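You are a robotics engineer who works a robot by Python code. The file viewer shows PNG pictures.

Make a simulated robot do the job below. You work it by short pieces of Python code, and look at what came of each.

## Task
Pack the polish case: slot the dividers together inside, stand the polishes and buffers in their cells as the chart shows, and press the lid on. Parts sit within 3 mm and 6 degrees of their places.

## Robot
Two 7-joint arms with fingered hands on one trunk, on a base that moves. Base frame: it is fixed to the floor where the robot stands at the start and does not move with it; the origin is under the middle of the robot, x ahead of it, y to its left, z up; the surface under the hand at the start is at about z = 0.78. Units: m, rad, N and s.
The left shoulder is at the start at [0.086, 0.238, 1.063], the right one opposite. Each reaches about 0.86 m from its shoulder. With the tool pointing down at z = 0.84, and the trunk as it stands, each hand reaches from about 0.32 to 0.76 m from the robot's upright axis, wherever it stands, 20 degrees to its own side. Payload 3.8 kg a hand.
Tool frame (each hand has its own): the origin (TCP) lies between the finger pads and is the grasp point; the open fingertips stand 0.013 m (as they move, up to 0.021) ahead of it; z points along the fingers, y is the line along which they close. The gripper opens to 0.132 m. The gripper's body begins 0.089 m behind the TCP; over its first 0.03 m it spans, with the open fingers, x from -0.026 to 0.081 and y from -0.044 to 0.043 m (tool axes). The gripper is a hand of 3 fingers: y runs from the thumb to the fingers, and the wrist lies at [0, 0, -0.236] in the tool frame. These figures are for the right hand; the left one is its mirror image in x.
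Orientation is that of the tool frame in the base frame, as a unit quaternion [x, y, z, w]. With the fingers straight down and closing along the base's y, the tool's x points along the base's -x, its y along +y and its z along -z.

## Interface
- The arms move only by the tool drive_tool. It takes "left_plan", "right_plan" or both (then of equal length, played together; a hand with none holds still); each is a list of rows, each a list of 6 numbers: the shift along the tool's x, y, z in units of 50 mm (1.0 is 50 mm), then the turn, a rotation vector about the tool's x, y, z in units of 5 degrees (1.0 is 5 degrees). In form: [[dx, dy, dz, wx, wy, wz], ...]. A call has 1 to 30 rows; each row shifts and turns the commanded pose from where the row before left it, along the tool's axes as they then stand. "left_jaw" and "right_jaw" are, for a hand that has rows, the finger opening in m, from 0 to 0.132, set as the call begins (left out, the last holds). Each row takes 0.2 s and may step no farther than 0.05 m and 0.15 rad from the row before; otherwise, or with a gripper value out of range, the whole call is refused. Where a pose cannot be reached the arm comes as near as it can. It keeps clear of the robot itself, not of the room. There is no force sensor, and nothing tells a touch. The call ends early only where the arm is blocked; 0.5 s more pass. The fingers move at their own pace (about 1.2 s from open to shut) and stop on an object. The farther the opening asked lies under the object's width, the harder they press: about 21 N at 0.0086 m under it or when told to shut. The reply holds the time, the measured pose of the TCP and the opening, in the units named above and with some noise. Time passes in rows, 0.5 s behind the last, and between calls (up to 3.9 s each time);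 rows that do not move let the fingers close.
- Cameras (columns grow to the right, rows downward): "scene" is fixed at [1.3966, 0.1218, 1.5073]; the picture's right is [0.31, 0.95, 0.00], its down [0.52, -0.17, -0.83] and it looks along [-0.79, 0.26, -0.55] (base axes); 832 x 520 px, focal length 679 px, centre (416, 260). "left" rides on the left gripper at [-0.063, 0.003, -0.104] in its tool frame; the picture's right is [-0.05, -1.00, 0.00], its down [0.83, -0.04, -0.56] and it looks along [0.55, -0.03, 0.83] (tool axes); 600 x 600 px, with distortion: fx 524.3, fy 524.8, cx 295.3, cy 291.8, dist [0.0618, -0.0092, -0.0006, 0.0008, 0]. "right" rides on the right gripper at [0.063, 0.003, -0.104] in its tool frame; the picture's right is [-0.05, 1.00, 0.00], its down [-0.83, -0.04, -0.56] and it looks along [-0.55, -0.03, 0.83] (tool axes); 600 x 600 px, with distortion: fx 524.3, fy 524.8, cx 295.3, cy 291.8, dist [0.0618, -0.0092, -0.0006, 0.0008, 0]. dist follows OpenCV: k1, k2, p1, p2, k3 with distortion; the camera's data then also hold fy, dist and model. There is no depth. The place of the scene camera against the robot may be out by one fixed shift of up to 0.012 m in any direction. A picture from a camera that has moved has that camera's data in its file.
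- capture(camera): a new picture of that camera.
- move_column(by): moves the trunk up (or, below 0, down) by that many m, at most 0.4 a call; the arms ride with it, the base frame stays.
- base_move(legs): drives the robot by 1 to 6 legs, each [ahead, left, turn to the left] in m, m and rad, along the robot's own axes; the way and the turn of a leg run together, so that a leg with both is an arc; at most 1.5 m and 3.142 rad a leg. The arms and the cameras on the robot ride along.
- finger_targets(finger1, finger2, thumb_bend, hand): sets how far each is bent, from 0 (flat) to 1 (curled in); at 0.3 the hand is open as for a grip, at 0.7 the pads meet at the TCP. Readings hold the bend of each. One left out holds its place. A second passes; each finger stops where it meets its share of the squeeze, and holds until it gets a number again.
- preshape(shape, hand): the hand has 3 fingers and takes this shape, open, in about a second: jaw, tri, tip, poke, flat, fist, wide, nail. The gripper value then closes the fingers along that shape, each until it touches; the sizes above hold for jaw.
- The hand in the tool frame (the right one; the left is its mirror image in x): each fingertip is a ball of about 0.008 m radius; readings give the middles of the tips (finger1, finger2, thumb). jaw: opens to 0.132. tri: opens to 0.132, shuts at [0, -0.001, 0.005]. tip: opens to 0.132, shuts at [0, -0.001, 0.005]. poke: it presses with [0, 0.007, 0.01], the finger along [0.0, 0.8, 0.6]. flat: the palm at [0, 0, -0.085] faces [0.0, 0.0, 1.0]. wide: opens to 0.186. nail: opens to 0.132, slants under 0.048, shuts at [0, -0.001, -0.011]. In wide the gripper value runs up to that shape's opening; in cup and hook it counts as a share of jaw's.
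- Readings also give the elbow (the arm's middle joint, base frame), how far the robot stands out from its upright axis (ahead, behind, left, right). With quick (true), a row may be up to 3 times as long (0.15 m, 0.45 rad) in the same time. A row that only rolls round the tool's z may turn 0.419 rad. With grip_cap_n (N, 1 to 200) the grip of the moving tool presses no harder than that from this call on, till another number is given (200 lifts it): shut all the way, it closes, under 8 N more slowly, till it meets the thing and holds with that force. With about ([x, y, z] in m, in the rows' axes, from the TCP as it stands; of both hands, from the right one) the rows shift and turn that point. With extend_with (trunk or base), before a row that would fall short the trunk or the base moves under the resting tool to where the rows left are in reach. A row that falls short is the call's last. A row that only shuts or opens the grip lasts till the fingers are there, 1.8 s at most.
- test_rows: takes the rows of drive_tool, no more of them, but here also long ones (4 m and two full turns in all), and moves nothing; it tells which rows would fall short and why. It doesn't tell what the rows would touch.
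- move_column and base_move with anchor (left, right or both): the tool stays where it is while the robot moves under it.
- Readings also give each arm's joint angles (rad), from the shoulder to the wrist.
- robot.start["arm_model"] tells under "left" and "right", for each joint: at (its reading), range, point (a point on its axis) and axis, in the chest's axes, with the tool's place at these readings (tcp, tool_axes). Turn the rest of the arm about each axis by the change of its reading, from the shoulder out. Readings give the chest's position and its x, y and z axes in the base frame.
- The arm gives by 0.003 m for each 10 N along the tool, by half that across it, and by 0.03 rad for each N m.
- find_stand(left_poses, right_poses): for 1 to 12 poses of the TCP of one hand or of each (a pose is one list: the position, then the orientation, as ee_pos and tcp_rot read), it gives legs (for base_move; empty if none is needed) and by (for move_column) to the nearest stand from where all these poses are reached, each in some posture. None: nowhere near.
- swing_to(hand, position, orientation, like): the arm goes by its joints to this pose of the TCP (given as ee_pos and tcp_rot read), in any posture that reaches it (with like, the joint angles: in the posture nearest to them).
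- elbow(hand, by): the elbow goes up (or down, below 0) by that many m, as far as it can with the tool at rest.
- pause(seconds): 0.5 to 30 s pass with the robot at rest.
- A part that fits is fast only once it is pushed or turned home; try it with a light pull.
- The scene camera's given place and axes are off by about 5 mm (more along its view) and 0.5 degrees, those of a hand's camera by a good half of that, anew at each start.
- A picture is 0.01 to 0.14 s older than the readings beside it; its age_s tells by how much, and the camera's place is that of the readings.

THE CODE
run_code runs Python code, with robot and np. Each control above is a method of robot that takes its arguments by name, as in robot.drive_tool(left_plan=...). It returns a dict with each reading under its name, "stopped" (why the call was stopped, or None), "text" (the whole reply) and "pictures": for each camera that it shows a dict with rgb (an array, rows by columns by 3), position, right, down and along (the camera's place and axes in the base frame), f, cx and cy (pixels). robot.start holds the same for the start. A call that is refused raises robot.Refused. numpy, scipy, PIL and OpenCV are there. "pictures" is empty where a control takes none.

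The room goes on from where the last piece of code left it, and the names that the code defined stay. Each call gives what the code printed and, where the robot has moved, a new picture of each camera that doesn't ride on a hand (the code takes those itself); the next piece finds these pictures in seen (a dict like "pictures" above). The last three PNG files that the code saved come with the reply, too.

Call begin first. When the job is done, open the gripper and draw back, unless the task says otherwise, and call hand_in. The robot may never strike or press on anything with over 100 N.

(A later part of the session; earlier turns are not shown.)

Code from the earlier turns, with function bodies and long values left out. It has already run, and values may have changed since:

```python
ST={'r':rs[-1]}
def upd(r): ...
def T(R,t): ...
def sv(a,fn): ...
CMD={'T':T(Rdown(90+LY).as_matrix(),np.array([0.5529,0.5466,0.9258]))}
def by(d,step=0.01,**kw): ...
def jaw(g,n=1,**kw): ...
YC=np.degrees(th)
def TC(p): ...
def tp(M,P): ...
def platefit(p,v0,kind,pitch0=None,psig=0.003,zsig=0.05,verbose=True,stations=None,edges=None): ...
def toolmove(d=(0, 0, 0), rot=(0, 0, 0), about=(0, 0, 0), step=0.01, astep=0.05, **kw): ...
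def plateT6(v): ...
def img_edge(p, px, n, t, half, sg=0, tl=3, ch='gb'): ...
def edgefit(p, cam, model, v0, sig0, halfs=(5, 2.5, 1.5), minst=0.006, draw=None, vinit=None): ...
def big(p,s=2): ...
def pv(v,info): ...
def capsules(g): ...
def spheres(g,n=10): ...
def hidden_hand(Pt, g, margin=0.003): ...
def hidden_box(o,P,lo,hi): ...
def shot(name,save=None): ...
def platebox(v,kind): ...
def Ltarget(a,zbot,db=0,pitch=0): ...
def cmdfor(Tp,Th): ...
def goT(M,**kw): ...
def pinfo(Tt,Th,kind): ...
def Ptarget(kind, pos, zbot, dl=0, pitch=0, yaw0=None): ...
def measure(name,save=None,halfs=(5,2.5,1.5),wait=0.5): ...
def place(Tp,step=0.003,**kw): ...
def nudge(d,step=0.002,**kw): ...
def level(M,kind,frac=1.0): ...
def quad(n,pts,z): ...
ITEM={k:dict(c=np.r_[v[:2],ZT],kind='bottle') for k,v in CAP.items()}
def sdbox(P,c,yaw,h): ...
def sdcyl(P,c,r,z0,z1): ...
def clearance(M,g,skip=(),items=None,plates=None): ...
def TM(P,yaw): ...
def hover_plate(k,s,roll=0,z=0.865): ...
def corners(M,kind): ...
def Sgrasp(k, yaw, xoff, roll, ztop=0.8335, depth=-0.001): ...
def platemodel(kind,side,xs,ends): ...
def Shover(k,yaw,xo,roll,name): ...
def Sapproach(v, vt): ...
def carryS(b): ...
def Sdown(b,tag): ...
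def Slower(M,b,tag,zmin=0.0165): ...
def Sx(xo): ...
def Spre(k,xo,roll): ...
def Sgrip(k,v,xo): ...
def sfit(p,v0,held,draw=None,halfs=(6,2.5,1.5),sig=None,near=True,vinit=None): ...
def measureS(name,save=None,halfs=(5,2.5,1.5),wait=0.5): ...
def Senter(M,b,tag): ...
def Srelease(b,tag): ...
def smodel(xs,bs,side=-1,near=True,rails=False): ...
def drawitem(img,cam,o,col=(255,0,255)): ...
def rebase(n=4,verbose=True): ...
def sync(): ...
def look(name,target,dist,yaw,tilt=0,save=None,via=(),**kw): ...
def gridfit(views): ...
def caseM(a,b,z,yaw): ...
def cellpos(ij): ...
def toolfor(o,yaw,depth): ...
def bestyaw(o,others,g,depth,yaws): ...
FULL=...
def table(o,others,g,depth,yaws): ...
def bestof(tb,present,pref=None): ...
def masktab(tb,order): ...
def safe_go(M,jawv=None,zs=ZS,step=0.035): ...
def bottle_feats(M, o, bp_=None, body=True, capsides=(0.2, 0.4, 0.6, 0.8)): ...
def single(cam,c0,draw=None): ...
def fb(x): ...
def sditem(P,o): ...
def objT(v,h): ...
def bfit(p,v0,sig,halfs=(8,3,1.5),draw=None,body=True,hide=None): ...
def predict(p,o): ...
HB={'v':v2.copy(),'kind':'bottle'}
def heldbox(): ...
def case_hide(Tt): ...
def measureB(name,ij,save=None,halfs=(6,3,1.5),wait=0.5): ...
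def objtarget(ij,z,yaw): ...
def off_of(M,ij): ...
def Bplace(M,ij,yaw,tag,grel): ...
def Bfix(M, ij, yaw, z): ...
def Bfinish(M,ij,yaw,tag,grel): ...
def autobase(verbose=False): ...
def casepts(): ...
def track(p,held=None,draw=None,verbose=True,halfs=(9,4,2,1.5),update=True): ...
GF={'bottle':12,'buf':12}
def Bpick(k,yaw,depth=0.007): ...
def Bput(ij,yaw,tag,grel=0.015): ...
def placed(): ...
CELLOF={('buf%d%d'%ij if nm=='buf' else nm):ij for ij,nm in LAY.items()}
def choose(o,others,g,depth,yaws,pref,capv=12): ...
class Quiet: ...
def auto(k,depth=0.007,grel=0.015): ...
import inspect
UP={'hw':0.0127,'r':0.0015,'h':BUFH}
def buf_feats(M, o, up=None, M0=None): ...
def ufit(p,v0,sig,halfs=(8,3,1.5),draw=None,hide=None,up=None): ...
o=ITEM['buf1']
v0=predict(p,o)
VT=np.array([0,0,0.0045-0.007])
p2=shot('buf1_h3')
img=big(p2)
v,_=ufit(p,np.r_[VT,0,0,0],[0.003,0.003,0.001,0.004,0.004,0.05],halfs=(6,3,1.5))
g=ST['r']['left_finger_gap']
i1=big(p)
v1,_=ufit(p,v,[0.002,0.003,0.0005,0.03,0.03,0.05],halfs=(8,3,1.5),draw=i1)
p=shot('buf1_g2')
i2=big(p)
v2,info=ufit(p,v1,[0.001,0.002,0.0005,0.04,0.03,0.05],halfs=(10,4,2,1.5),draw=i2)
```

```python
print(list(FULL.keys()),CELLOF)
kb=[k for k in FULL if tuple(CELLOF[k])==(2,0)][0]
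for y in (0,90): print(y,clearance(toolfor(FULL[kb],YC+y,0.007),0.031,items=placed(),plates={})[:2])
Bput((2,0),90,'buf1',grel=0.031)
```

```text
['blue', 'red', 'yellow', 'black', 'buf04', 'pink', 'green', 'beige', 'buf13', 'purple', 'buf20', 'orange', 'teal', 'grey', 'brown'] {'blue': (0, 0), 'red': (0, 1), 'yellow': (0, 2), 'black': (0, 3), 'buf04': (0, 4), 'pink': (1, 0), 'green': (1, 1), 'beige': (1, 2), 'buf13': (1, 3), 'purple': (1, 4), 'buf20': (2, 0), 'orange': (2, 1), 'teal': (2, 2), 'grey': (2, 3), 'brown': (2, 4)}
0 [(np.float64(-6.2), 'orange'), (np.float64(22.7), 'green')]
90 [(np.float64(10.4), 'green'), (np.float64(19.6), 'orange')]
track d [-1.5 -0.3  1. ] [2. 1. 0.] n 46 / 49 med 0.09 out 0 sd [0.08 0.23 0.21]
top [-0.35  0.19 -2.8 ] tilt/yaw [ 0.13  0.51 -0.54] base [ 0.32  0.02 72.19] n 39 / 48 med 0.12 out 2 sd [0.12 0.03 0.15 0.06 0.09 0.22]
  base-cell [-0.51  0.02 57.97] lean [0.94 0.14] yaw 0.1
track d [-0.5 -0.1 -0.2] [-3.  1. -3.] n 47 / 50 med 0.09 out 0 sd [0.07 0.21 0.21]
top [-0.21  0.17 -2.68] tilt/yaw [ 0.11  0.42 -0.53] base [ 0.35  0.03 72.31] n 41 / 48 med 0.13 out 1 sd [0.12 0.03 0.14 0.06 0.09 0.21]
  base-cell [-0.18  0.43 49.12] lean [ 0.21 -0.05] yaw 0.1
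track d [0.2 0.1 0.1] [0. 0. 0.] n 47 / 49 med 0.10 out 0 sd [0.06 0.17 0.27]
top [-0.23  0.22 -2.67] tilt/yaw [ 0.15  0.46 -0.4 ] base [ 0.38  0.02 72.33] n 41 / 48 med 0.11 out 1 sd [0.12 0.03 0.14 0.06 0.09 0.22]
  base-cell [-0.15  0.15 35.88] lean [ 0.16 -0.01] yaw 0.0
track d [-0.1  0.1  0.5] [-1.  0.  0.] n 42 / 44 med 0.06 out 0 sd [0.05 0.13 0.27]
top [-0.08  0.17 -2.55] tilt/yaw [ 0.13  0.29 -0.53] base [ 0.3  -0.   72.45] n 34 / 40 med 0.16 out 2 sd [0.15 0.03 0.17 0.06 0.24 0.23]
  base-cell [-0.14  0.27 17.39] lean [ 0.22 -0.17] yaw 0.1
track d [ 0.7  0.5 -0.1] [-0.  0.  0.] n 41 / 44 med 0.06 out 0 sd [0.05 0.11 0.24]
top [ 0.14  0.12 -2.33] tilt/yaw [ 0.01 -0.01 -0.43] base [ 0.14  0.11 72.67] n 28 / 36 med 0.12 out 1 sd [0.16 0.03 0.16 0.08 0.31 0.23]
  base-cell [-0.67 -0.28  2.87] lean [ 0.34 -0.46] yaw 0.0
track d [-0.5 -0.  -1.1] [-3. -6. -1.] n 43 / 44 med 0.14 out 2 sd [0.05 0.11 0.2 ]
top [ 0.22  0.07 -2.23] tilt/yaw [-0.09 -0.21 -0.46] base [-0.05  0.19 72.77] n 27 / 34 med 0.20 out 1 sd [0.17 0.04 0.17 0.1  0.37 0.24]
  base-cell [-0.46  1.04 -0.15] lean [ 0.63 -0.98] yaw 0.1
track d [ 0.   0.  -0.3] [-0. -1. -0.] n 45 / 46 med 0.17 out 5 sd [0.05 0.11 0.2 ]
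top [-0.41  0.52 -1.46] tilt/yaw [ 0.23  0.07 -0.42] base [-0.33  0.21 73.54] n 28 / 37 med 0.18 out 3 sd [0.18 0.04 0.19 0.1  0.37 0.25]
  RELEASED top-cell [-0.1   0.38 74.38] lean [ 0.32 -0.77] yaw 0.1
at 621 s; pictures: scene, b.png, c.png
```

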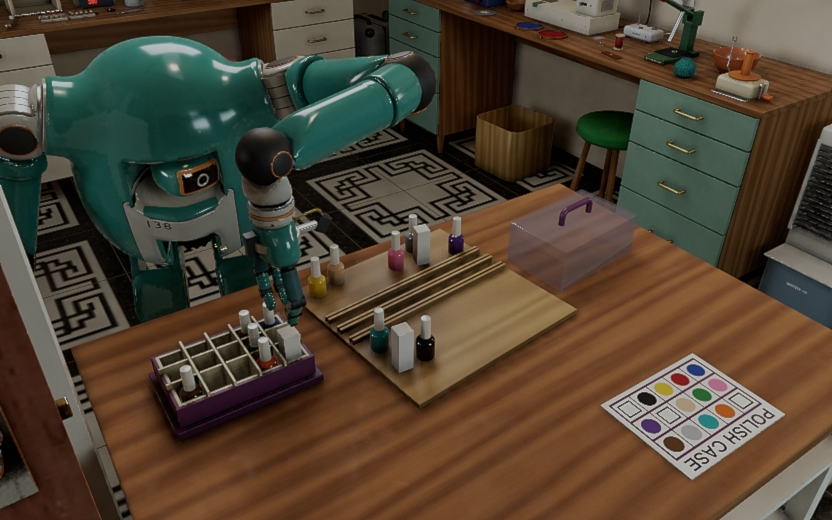

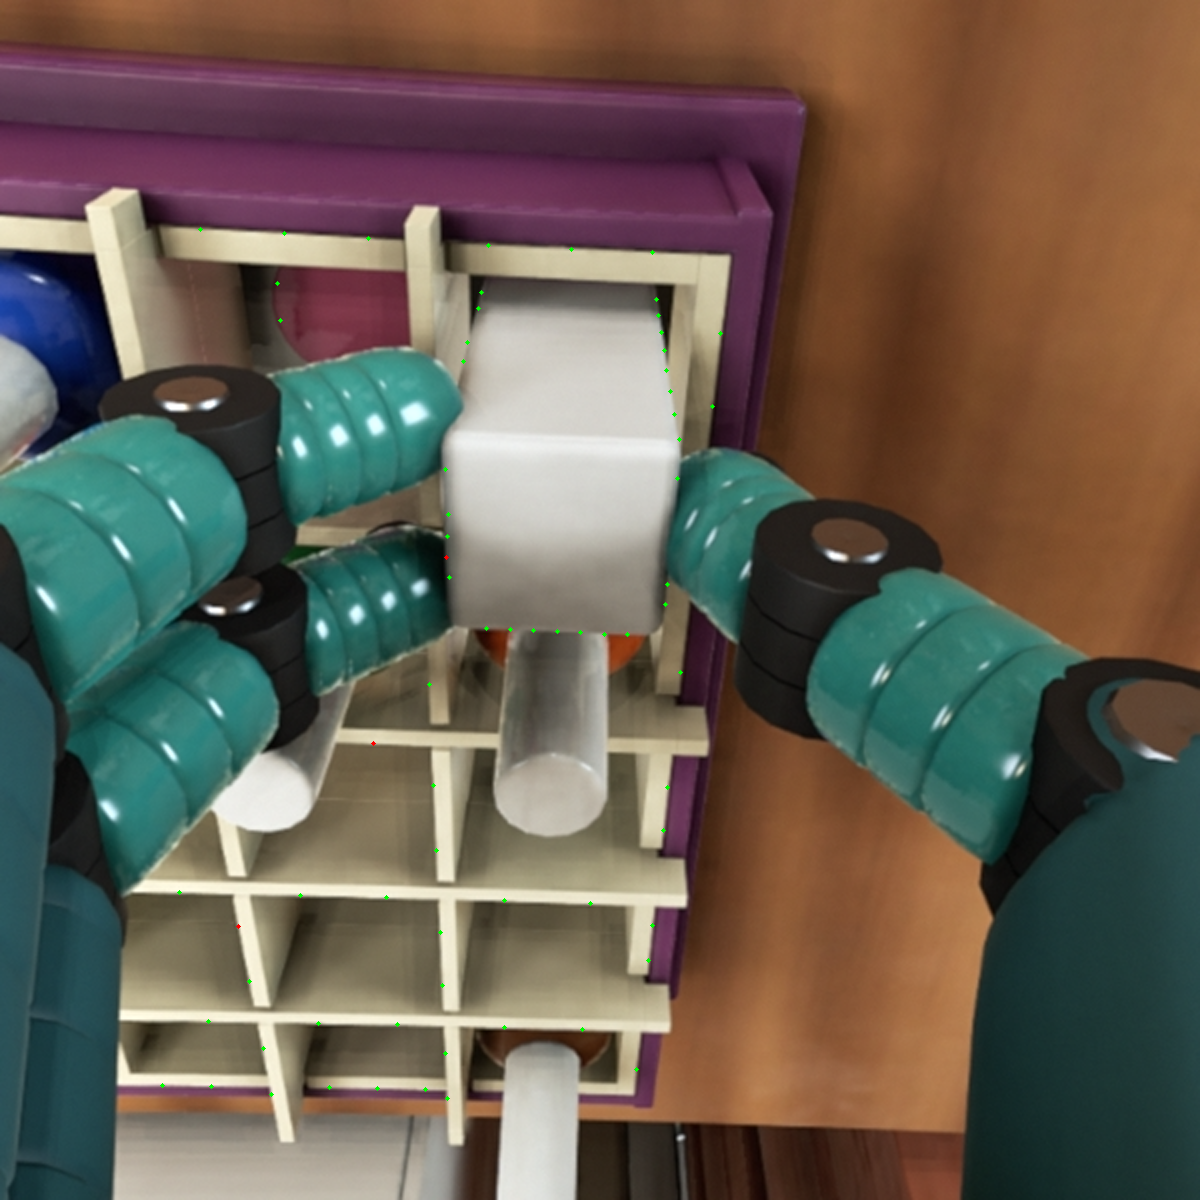

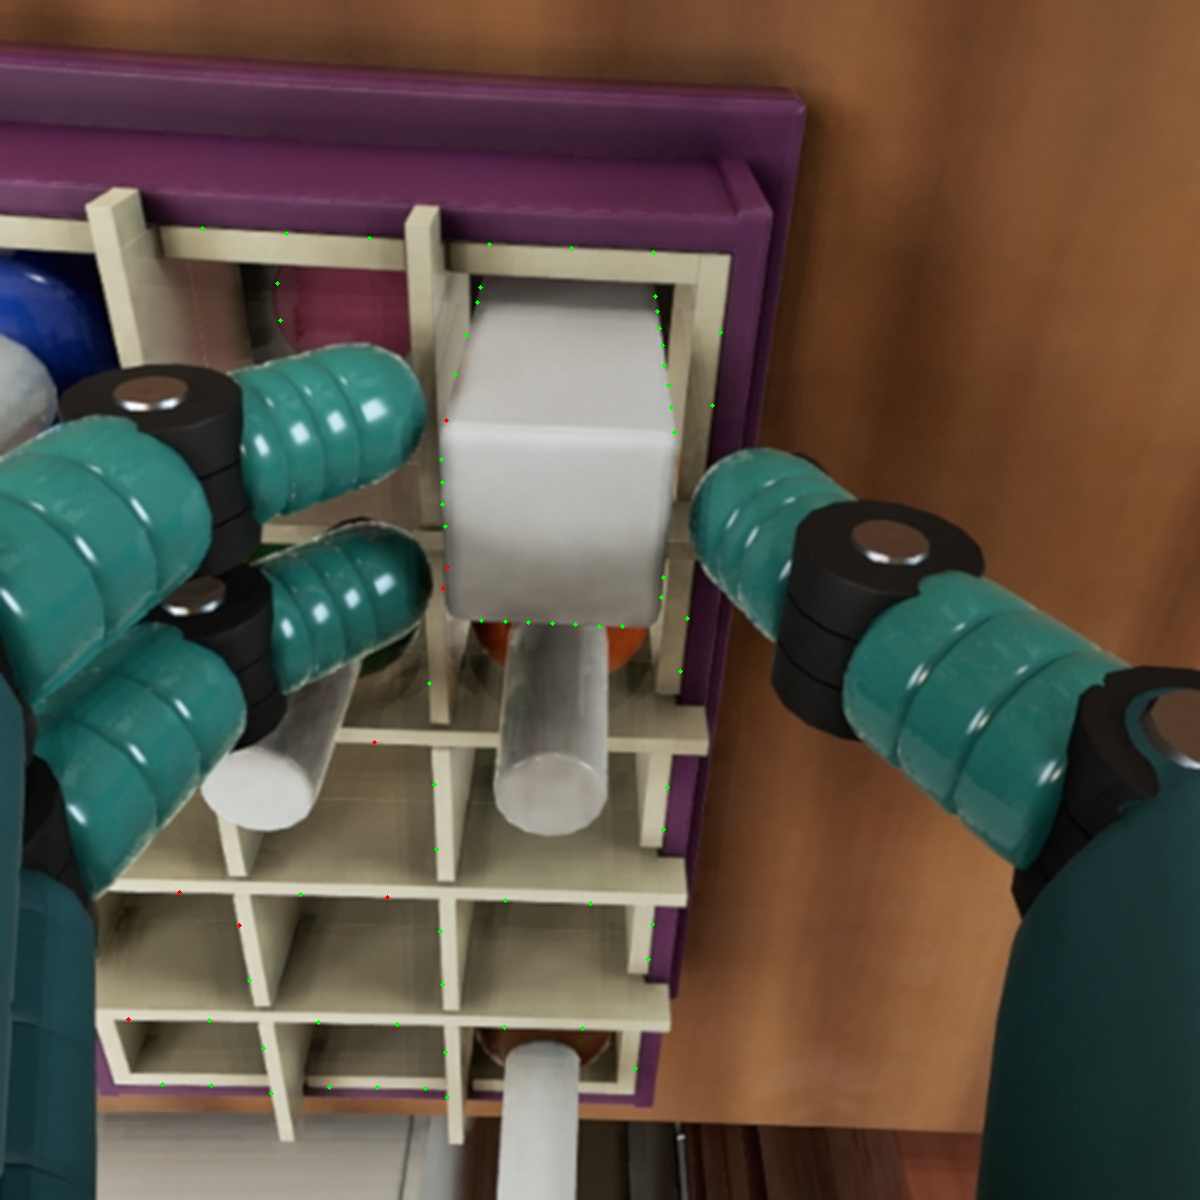

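```python
auto('pink', depth=0.007, grel=0.015)
```

```text
pink pick (19.9, 95.0, 'buf2') place (4.6, 45.771770906558686, 'green')
clear [(np.float64(20.6), 'buf2'), (np.float64(29.1), 'grey')]
gap 0.0048
  base-cell [-0.27  1.2  57.8 ] lean [-0.02 -0.19] yaw 29.9
  base-cell [ 0.59  0.48 48.92] lean [0.06 0.11] yaw 29.9
  base-cell [ 0.22 -0.19 36.49] lean [0.1  0.22] yaw 29.9
  base-cell [-1.63 -0.42 16.98] lean [0.99 0.38] yaw 30.0
  base-cell [-0.17  0.32  2.52] lean [ 1.09 -0.04] yaw 30.0
  base-cell [ 0.04  0.4  -0.15] lean [ 1.03 -0.06] yaw 30.0
  RELEASED top-cell [-0.1  -0.05 76.09] lean [-0.36 -0.47] yaw 29.9
at 645 s; pictures: scene, a.png, b.png, c.png
```

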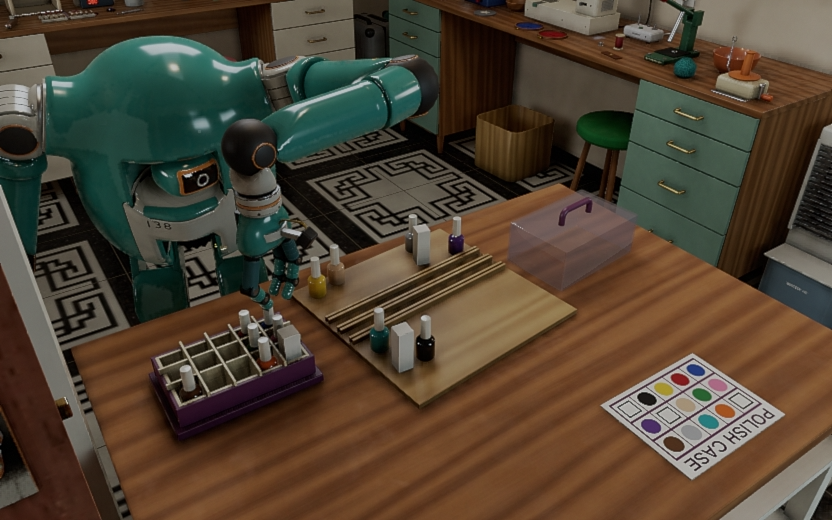

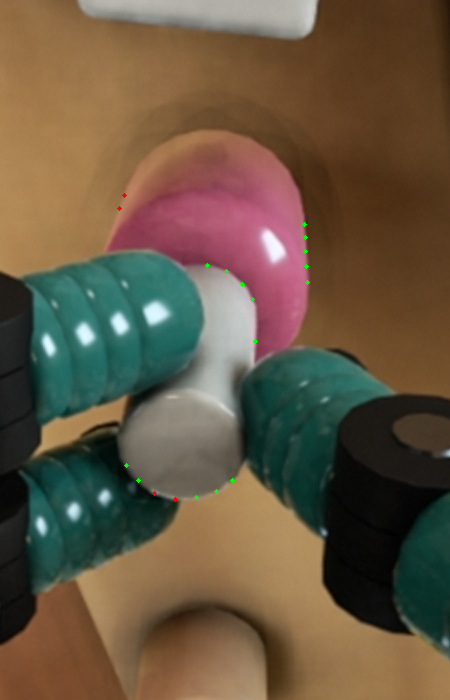

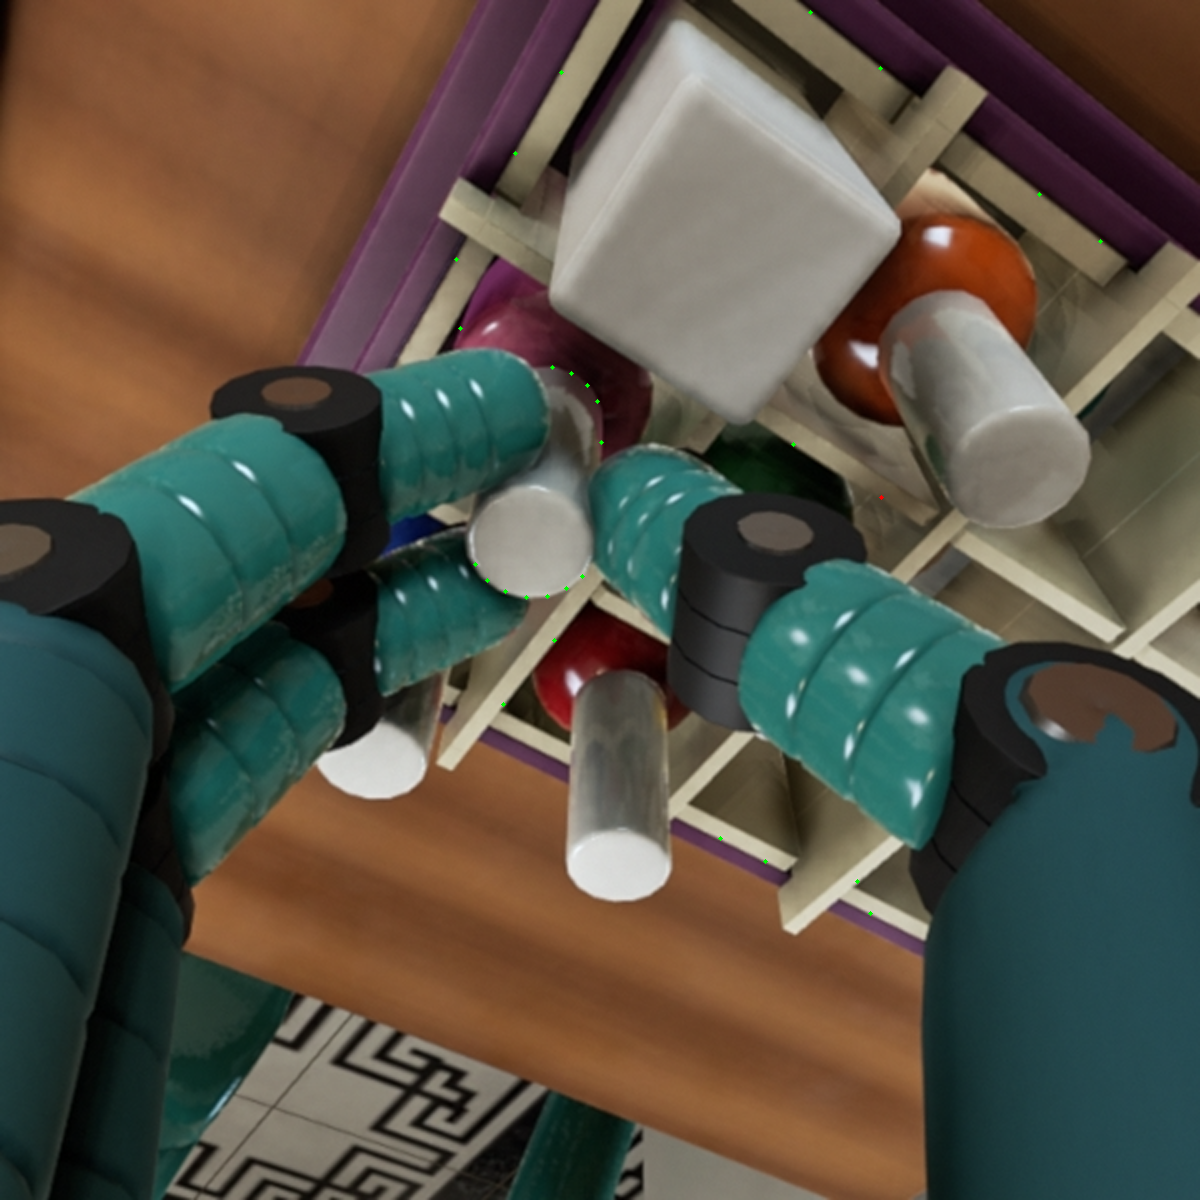

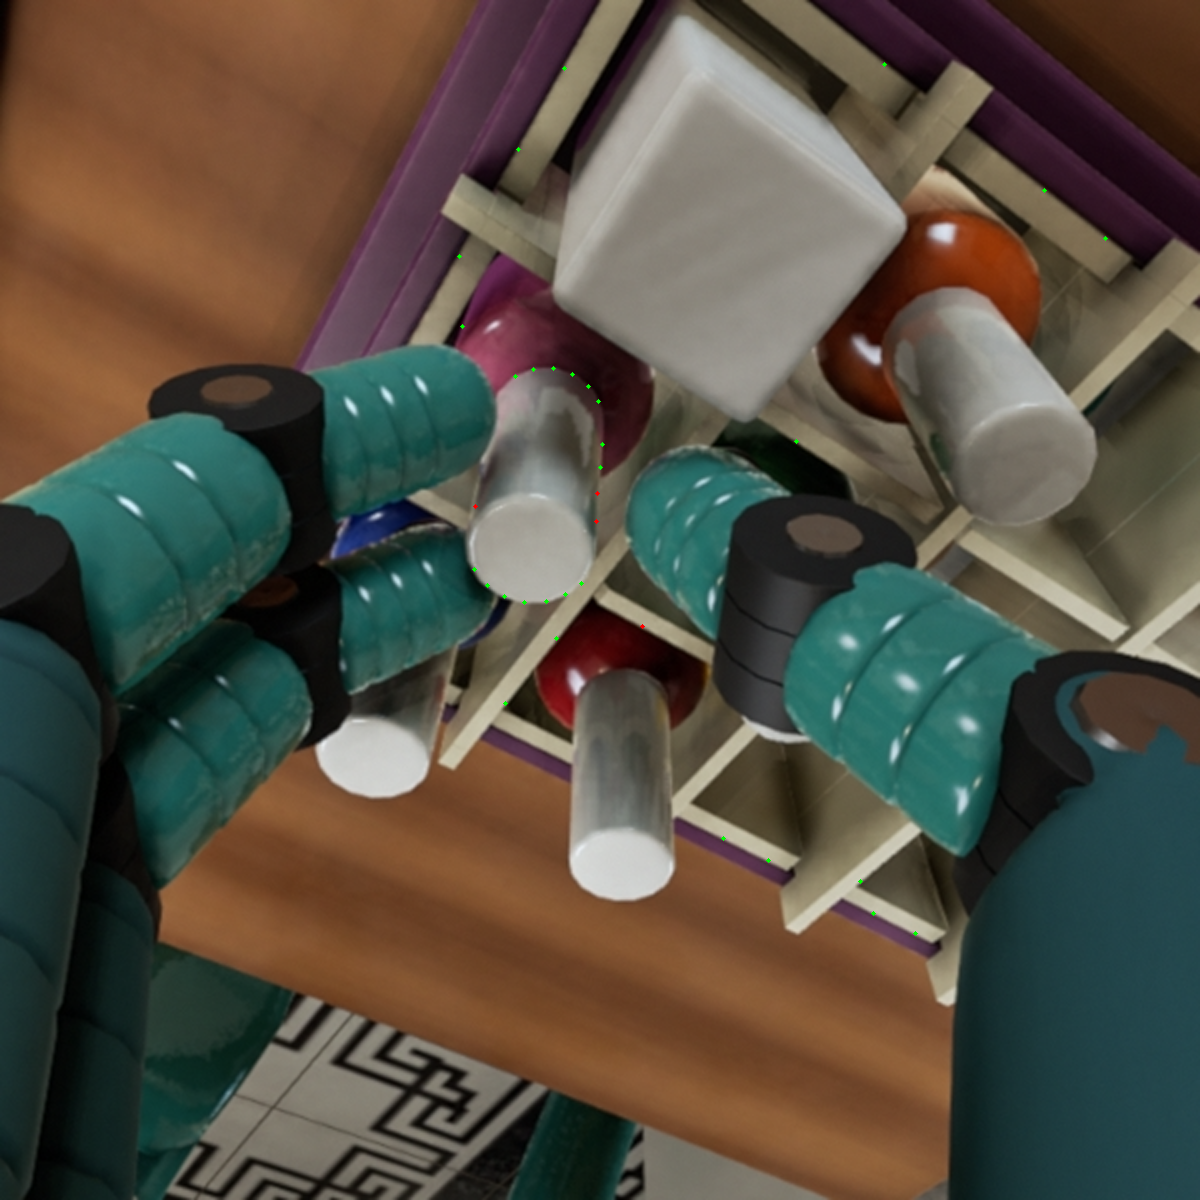

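```python
auto('purple', depth=0.007, grel=0.015)
```

```text
purple pick (43.2, 95.0, 'buf2') place (13.1, 55.771770906558686, 'brown')
clear [(np.float64(41.4), 'buf2'), (np.float64(47.1), 'grey')]
gap 0.004
  base-cell [ 1.82  2.94 57.89] lean [-0.8  -2.04] yaw 39.9
  base-cell [ 0.02  0.3  48.67] lean [-0.16 -0.03] yaw 40.0
  base-cell [-0.21  0.27 35.97] lean [-0.13 -0.06] yaw 40.0
  base-cell [ 0.17  0.59 17.84] lean [-0.28 -0.2 ] yaw 40.0
  base-cell [-0.11  0.89  3.17] lean [-0.33 -0.07] yaw 39.9
  base-cell [-0.69  0.02 -0.92] lean [-0.28 -0.24] yaw 39.9
  RELEASED top-cell [-1.23 -0.78 74.96] lean [-0.59 -0.66] yaw 39.9
at 670 s; pictures: scene, a.png, b.png, c.png
```

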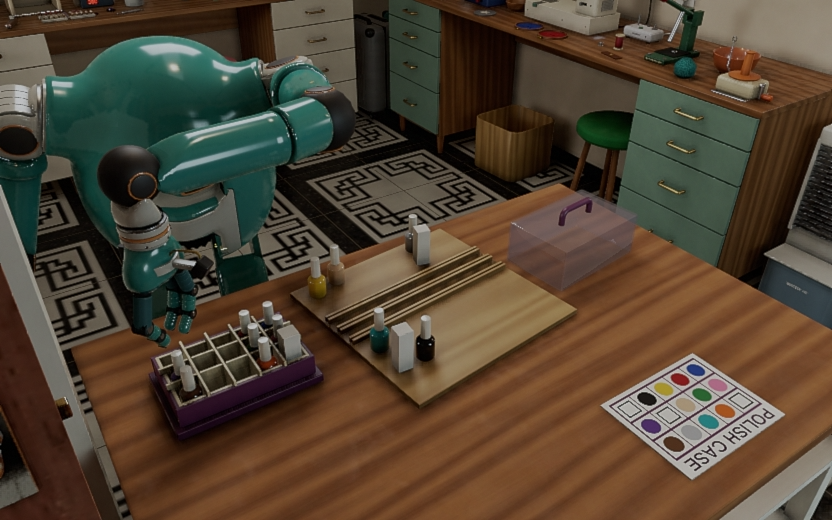

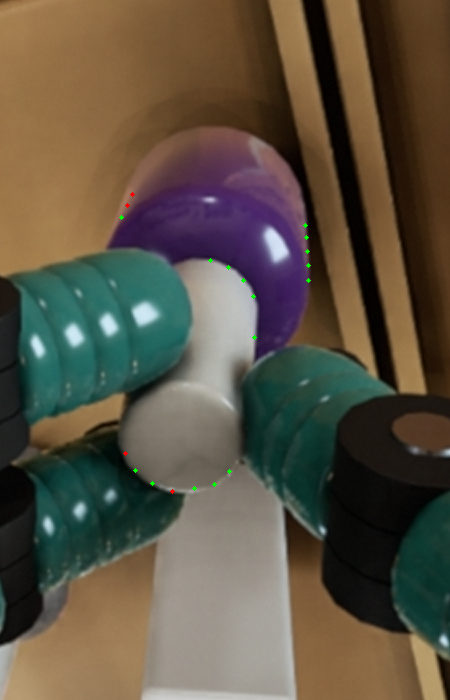

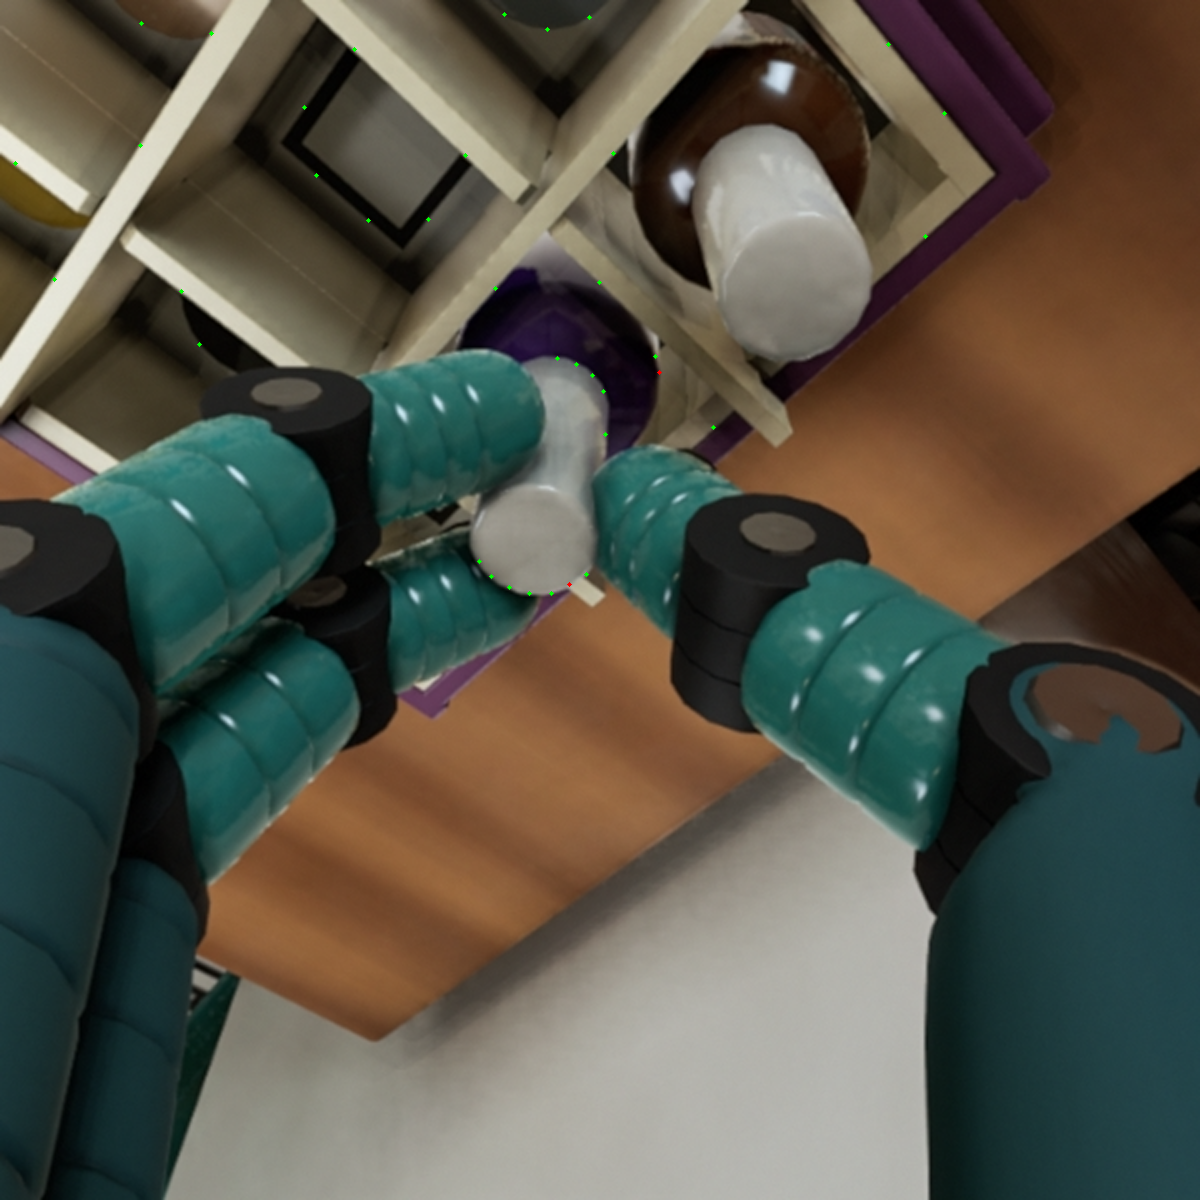

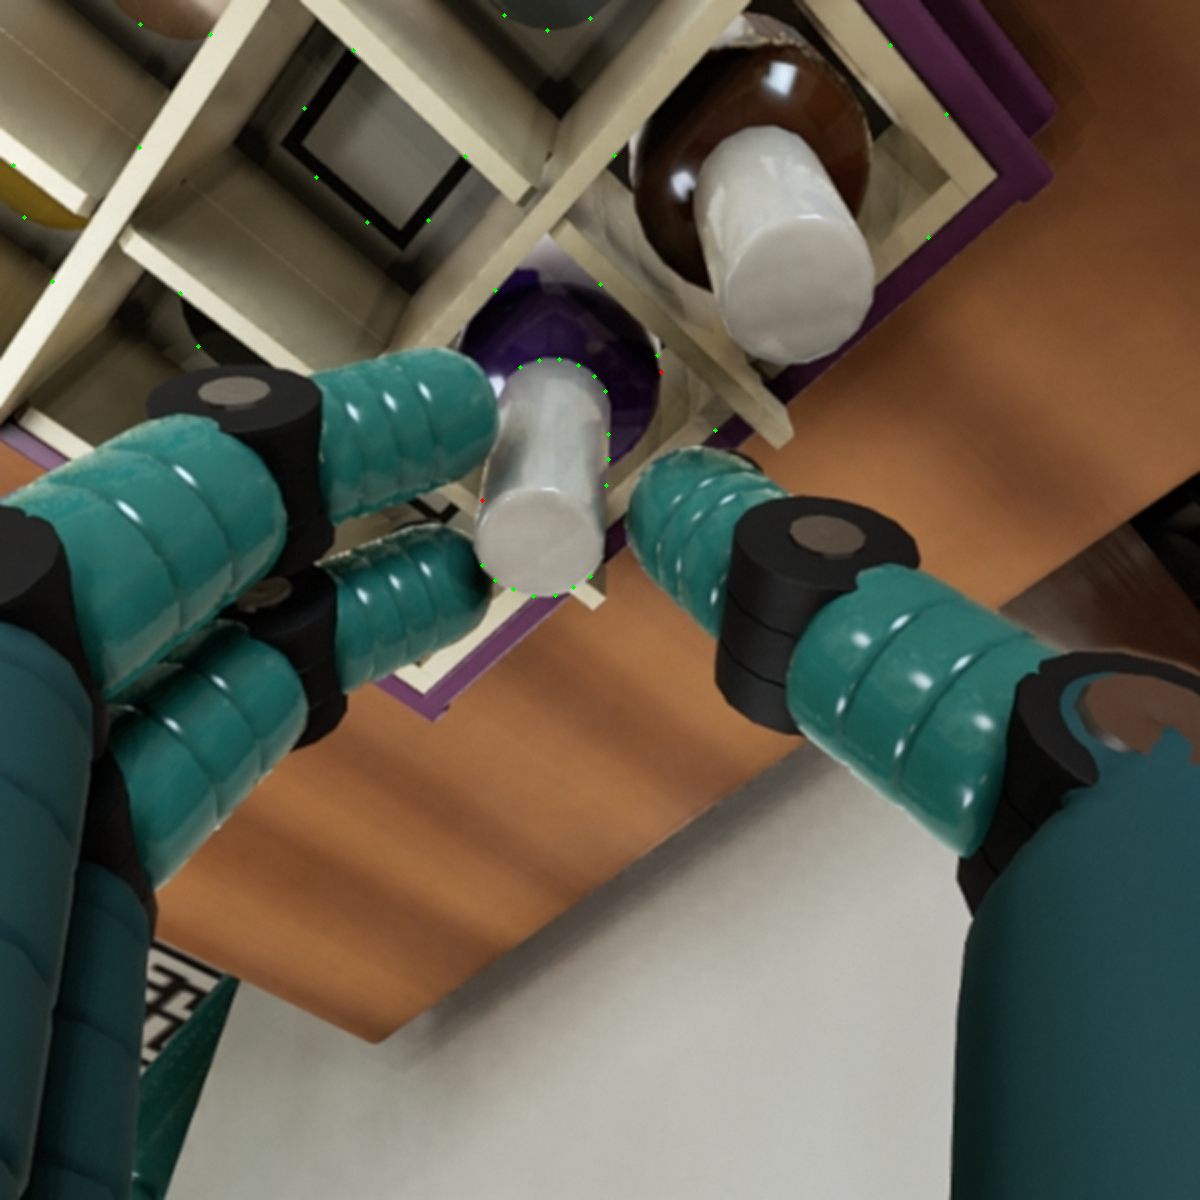

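```python
auto('beige', depth=0.007, grel=0.015)
```

```text
beige pick (26.4, 95.0, 'yellow') place (11.9, 100.77177090655869, 'green')
clear [(np.float64(25.2), 'yellow'), (np.float64(139.6), 'buf2')]
gap 0.0057
  base-cell [ 0.34  1.21 57.82] lean [-0.27 -0.28] yaw -5.1
  base-cell [-0.4   0.77 49.  ] lean [ 0.75 -0.69] yaw -5.1
  base-cell [ 0.38 -0.32 36.15] lean [ 0.62 -0.08] yaw -5.1
  base-cell [ 0.11 -0.4  17.75] lean [ 0.87 -0.6 ] yaw -5.2
  base-cell [ 0.36 -0.39  3.24] lean [ 0.78 -0.64] yaw -5.2
  base-cell [ 0.64 -0.44  0.23] lean [ 0.65 -0.67] yaw -5.2
  RELEASED top-cell [-0.43 -1.58 76.01] lean [ 0.02 -0.67] yaw -5.2
at 693 s; pictures: scene, a.png, b.png, c.png
```

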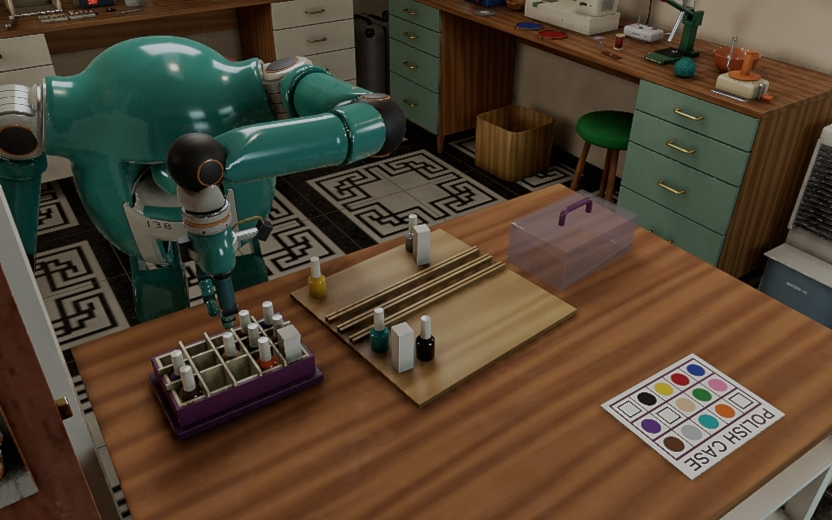

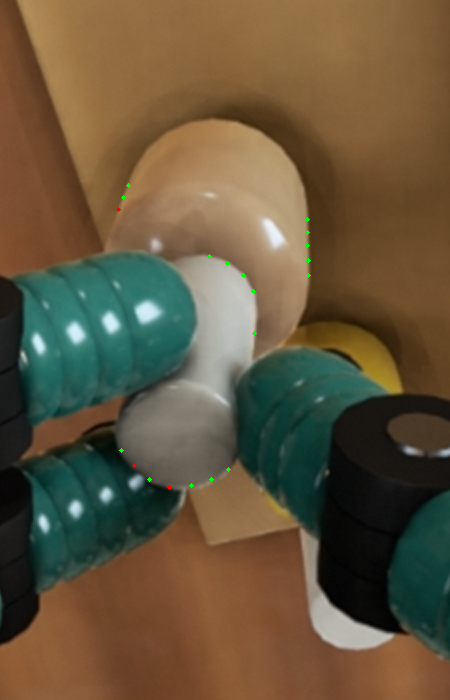

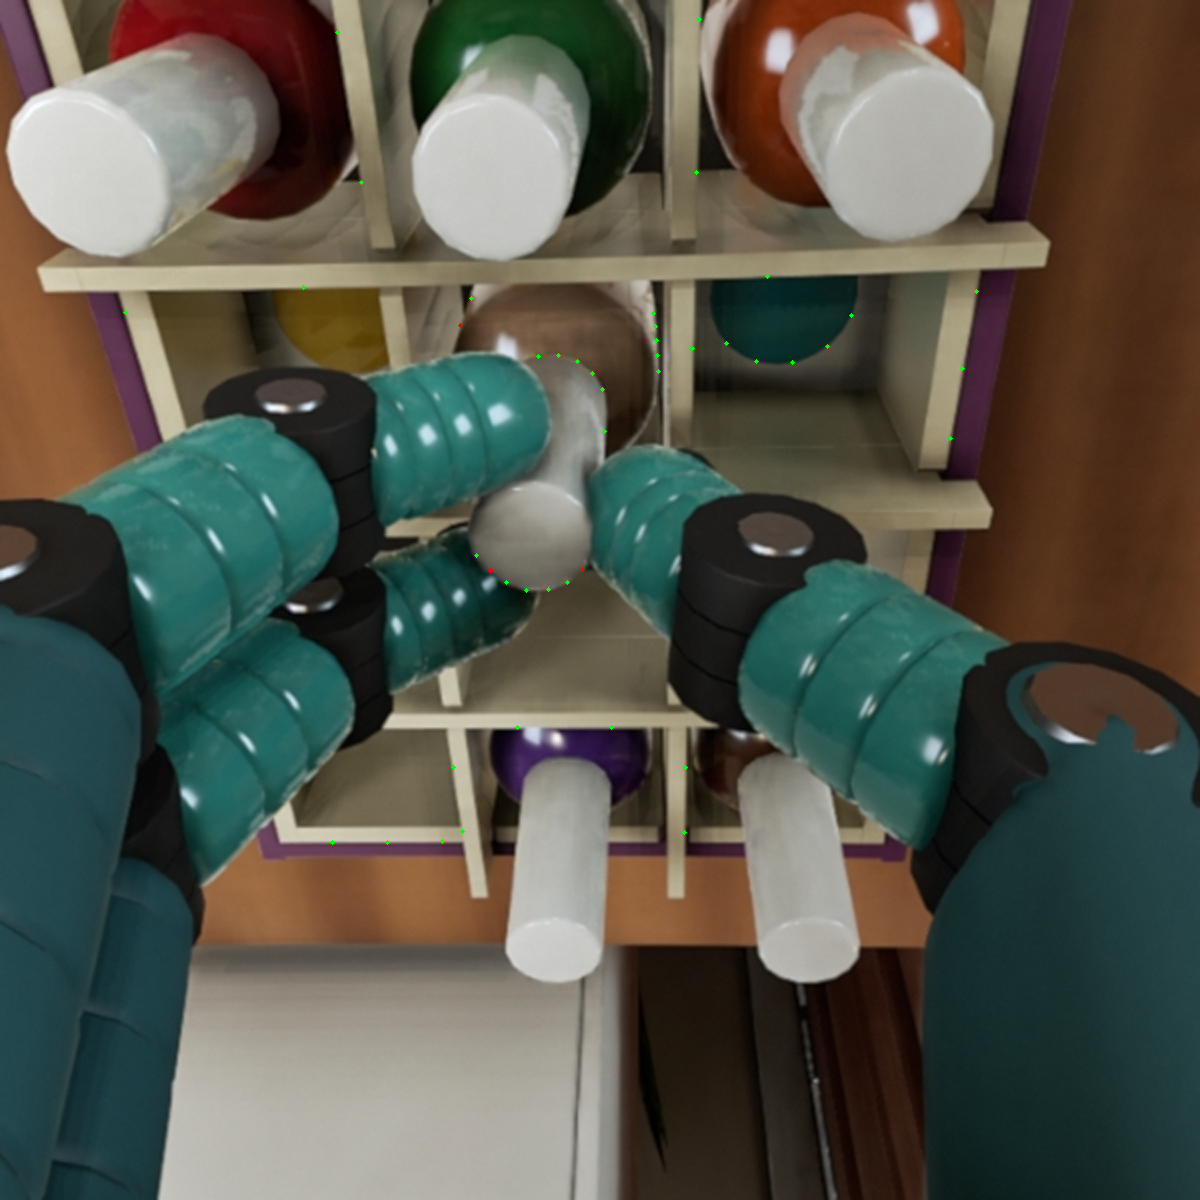

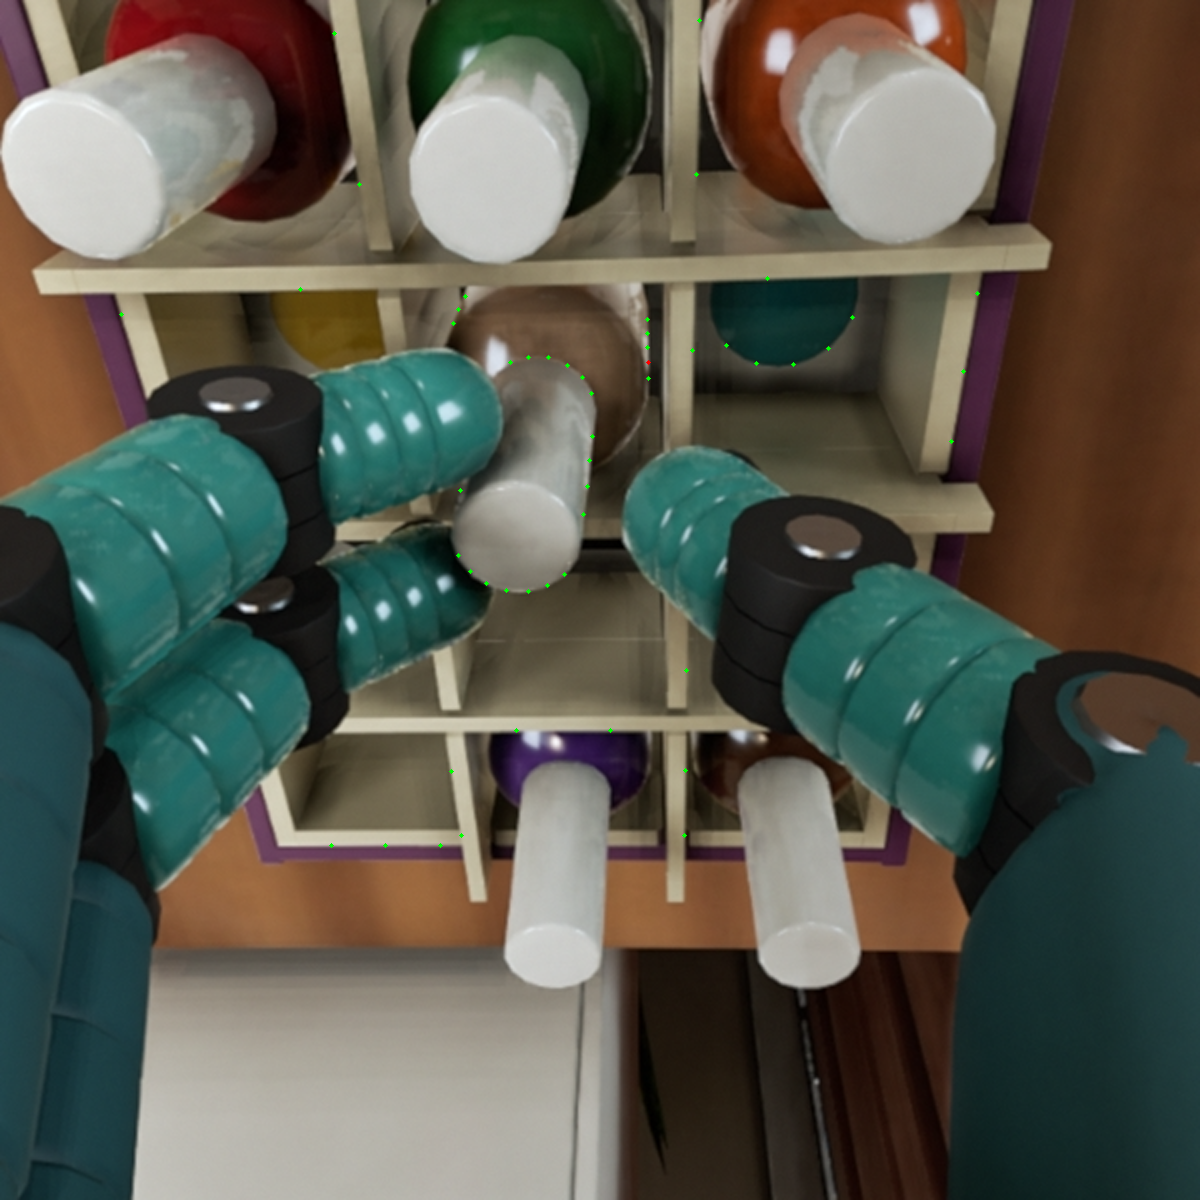

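```python
def Upick(k,yaw,depth=0.007,gapp=0.034):
    o=ITEM[k];autobase();VT=np.array([0,0,0.0045-depth])
    Mh=T(np.eye(3),[0,0,0.035])@toolfor(o,yaw,depth)
    safe_go(Mh,0.06,zs=0.925);upd(robot.pause(seconds=0.5))
    p=shot(k+'_h');img=big(p);v0=predict(p,o)
    v,info=ufit(p,v0,[0.003,0.003,0.001,0.004,0.004,0.15],draw=img,halfs=(14,6,3,1.5));sv(img,'a.png')
    assert info['n']>=30 and info['med']<0.3 and np.linalg.norm(v[:3]-v0[:3])<0.007,'bad fit'
    o['c'][:2]=tp(p['cmd'],v[:3])[:2];y2=yaw-np.degrees(v[5]);o['yaw']=y2
    cl=clearance(toolfor(o,y2,depth),gapp,[k],plates={});print('clear',cl[:2]);assert not cl or cl[0][0]>2
    toolmove(v[:3]-VT-[0,0,0.016],rot=(0,0,np.degrees(v[5])),jaw=gapp);upd(robot.pause(seconds=0.7))
    p=shot(k+'_h2');v,info=ufit(p,np.r_[VT+[0,0,0.016],0,0,0],[0.003,0.003,0.001,0.004,0.004,0.05])
    assert info['med']<0.35 and np.linalg.norm(v[:3]-VT-[0,0,0.016])<0.003 and abs(v[5])<0.05 and abs(ST['r']['left_finger_gap']-gapp)<0.003,'bad fit 2'
    toolmove(v[:3]-VT,rot=(0,0,np.degrees(v[5])),step=0.006);upd(robot.pause(seconds=0.5))
    p=shot(k+'_g0');v,_=ufit(p,np.r_[VT,0,0,0],[0.003,0.003,0.001,0.004,0.004,0.05],halfs=(6,3,1.5))
    assert np.linalg.norm(v[:3]-VT)<0.0025
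    jaw(0.0,n=2,grip_cap_n=GF['buf']);g=ST['r']['left_finger_gap'];print('gap',g);assert 0.02<g<0.027
    by([0,0,0.02],step=0.007);upd(robot.pause(seconds=0.5))
    p=shot(k+'_g2');i2=big(p);v2,info=ufit(p,np.r_[0,0.0003,v[2]-0.0005,0.015,0,0],[0.001,0.002,0.0007,0.04,0.03,0.05],halfs=(10,4,2,1.5),draw=i2);sv(i2[100:800,350:800],'a.png')
    assert info['med']<0.4
    HB.update(v=v2,kind='buf');del ITEM[k]
o=ITEM['buf2']
for y in (3,93,183): print(y,clearance(toolfor(o,y,0.007),0.034,['buf2'],plates={})[:2])
for y in (-90,0,90,180): print(y,clearance(toolfor(FULL['buf13'],YC+y,0.007),0.031,items=placed(),plates={})[:3])
```

```text
3 [(np.float64(28.0), 'grey'), (np.float64(149.2), 'yellow')]
93 [(np.float64(-0.0), 'grey'), (np.float64(188.0), 'yellow')]
183 [(np.float64(26.5), 'grey'), (np.float64(145.5), 'yellow')]
-90 [(np.float64(10.4), 'brown'), (np.float64(19.6), 'beige'), (np.float64(19.6), 'purple')]
0 [(np.float64(-6.2), 'purple'), (np.float64(-2.7), 'beige'), (np.float64(22.6), 'green')]
90 [(np.float64(19.6), 'beige'), (np.float64(19.6), 'purple'), (np.float64(22.7), 'brown')]
180 [(np.float64(-6.2), 'beige'), (np.float64(-2.7), 'purple'), (np.float64(10.4), 'brown')]
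at 693 s; pictures: none, as the robot has not moved
```

```python
Upick('buf2',3)
```

```text
top [ 0.36  0.36 34.65] tilt/yaw [-0.3   0.23  0.3 ] base [  0.67   0.76 109.64] n 50 / 50 med 0.10 out 0 sd [0.12 0.03 0.21 0.06 0.08 0.22]
clear [(np.float64(28.1), 'grey'), (np.float64(149.7), 'yellow')]
top [ 0.46 -0.35 12.43] tilt/yaw [-0.27  0.34  0.95] base [ 0.9   0.01 87.43] n 43 / 50 med 0.16 out 2 sd [0.12 0.03 0.19 0.07 0.08 0.22]
top [ 0.01 -1.02 -2.7 ] tilt/yaw [-0.47  0.38 -0.7 ] base [ 0.51 -0.4  72.29] n 49 / 50 med 0.24 out 3 sd [0.12 0.03 0.15 0.06 0.08 0.21]
gap 0.0235
top [-0.17  0.24 -3.84] tilt/yaw [ 1.15  0.47 -0.71] base [ 0.45 -1.27 71.14] n 42 / 48 med 0.15 out 4 sd [0.14 0.04 0.17 0.07 0.09 0.24]
at 704 s; pictures: scene, a.png
```

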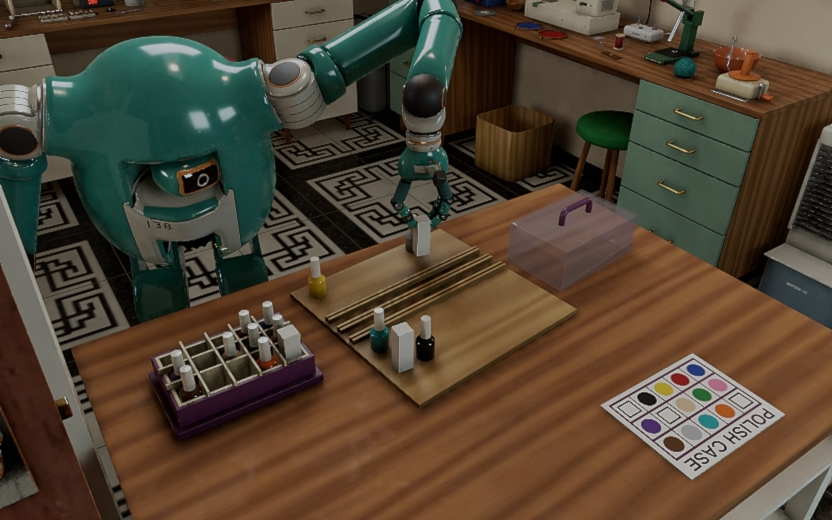

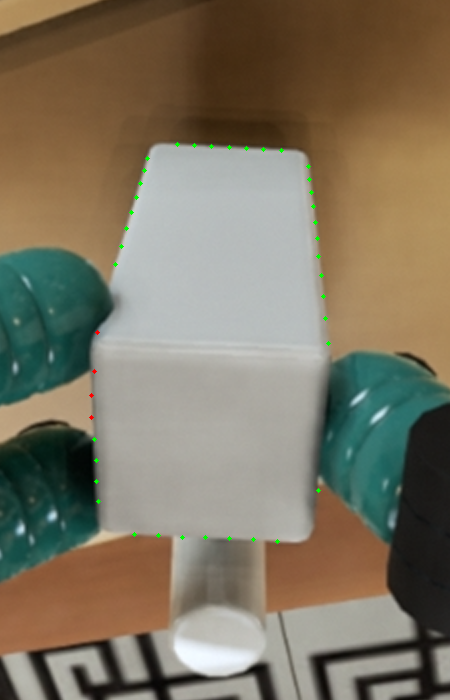

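```python
with Quiet(): Bput((1,3),90,'buf2',grel=0.031)
```

```text
base-cell [ 0.97  0.2  58.55] lean [-0.11  0.36] yaw -0.3
  base-cell [ 0.28  0.5  48.9 ] lean [ 0.05 -0.31] yaw 0.4
  base-cell [ 0.36  0.36 36.03] lean [ 0.04 -0.42] yaw 0.3
  base-cell [ 0.5   0.59 18.1 ] lean [ 0.   -0.83] yaw 0.4
  base-cell [ 0.09 -0.23  2.87] lean [ 0.02 -0.82] yaw 0.4
  base-cell [-0.07  0.45 -1.02] lean [ 0.17 -1.58] yaw 0.4
  RELEASED top-cell [-0.3  -0.52 73.37] lean [ 0.02 -0.73] yaw 0.7
at 719 s; pictures: scene, b.png, c.png
```

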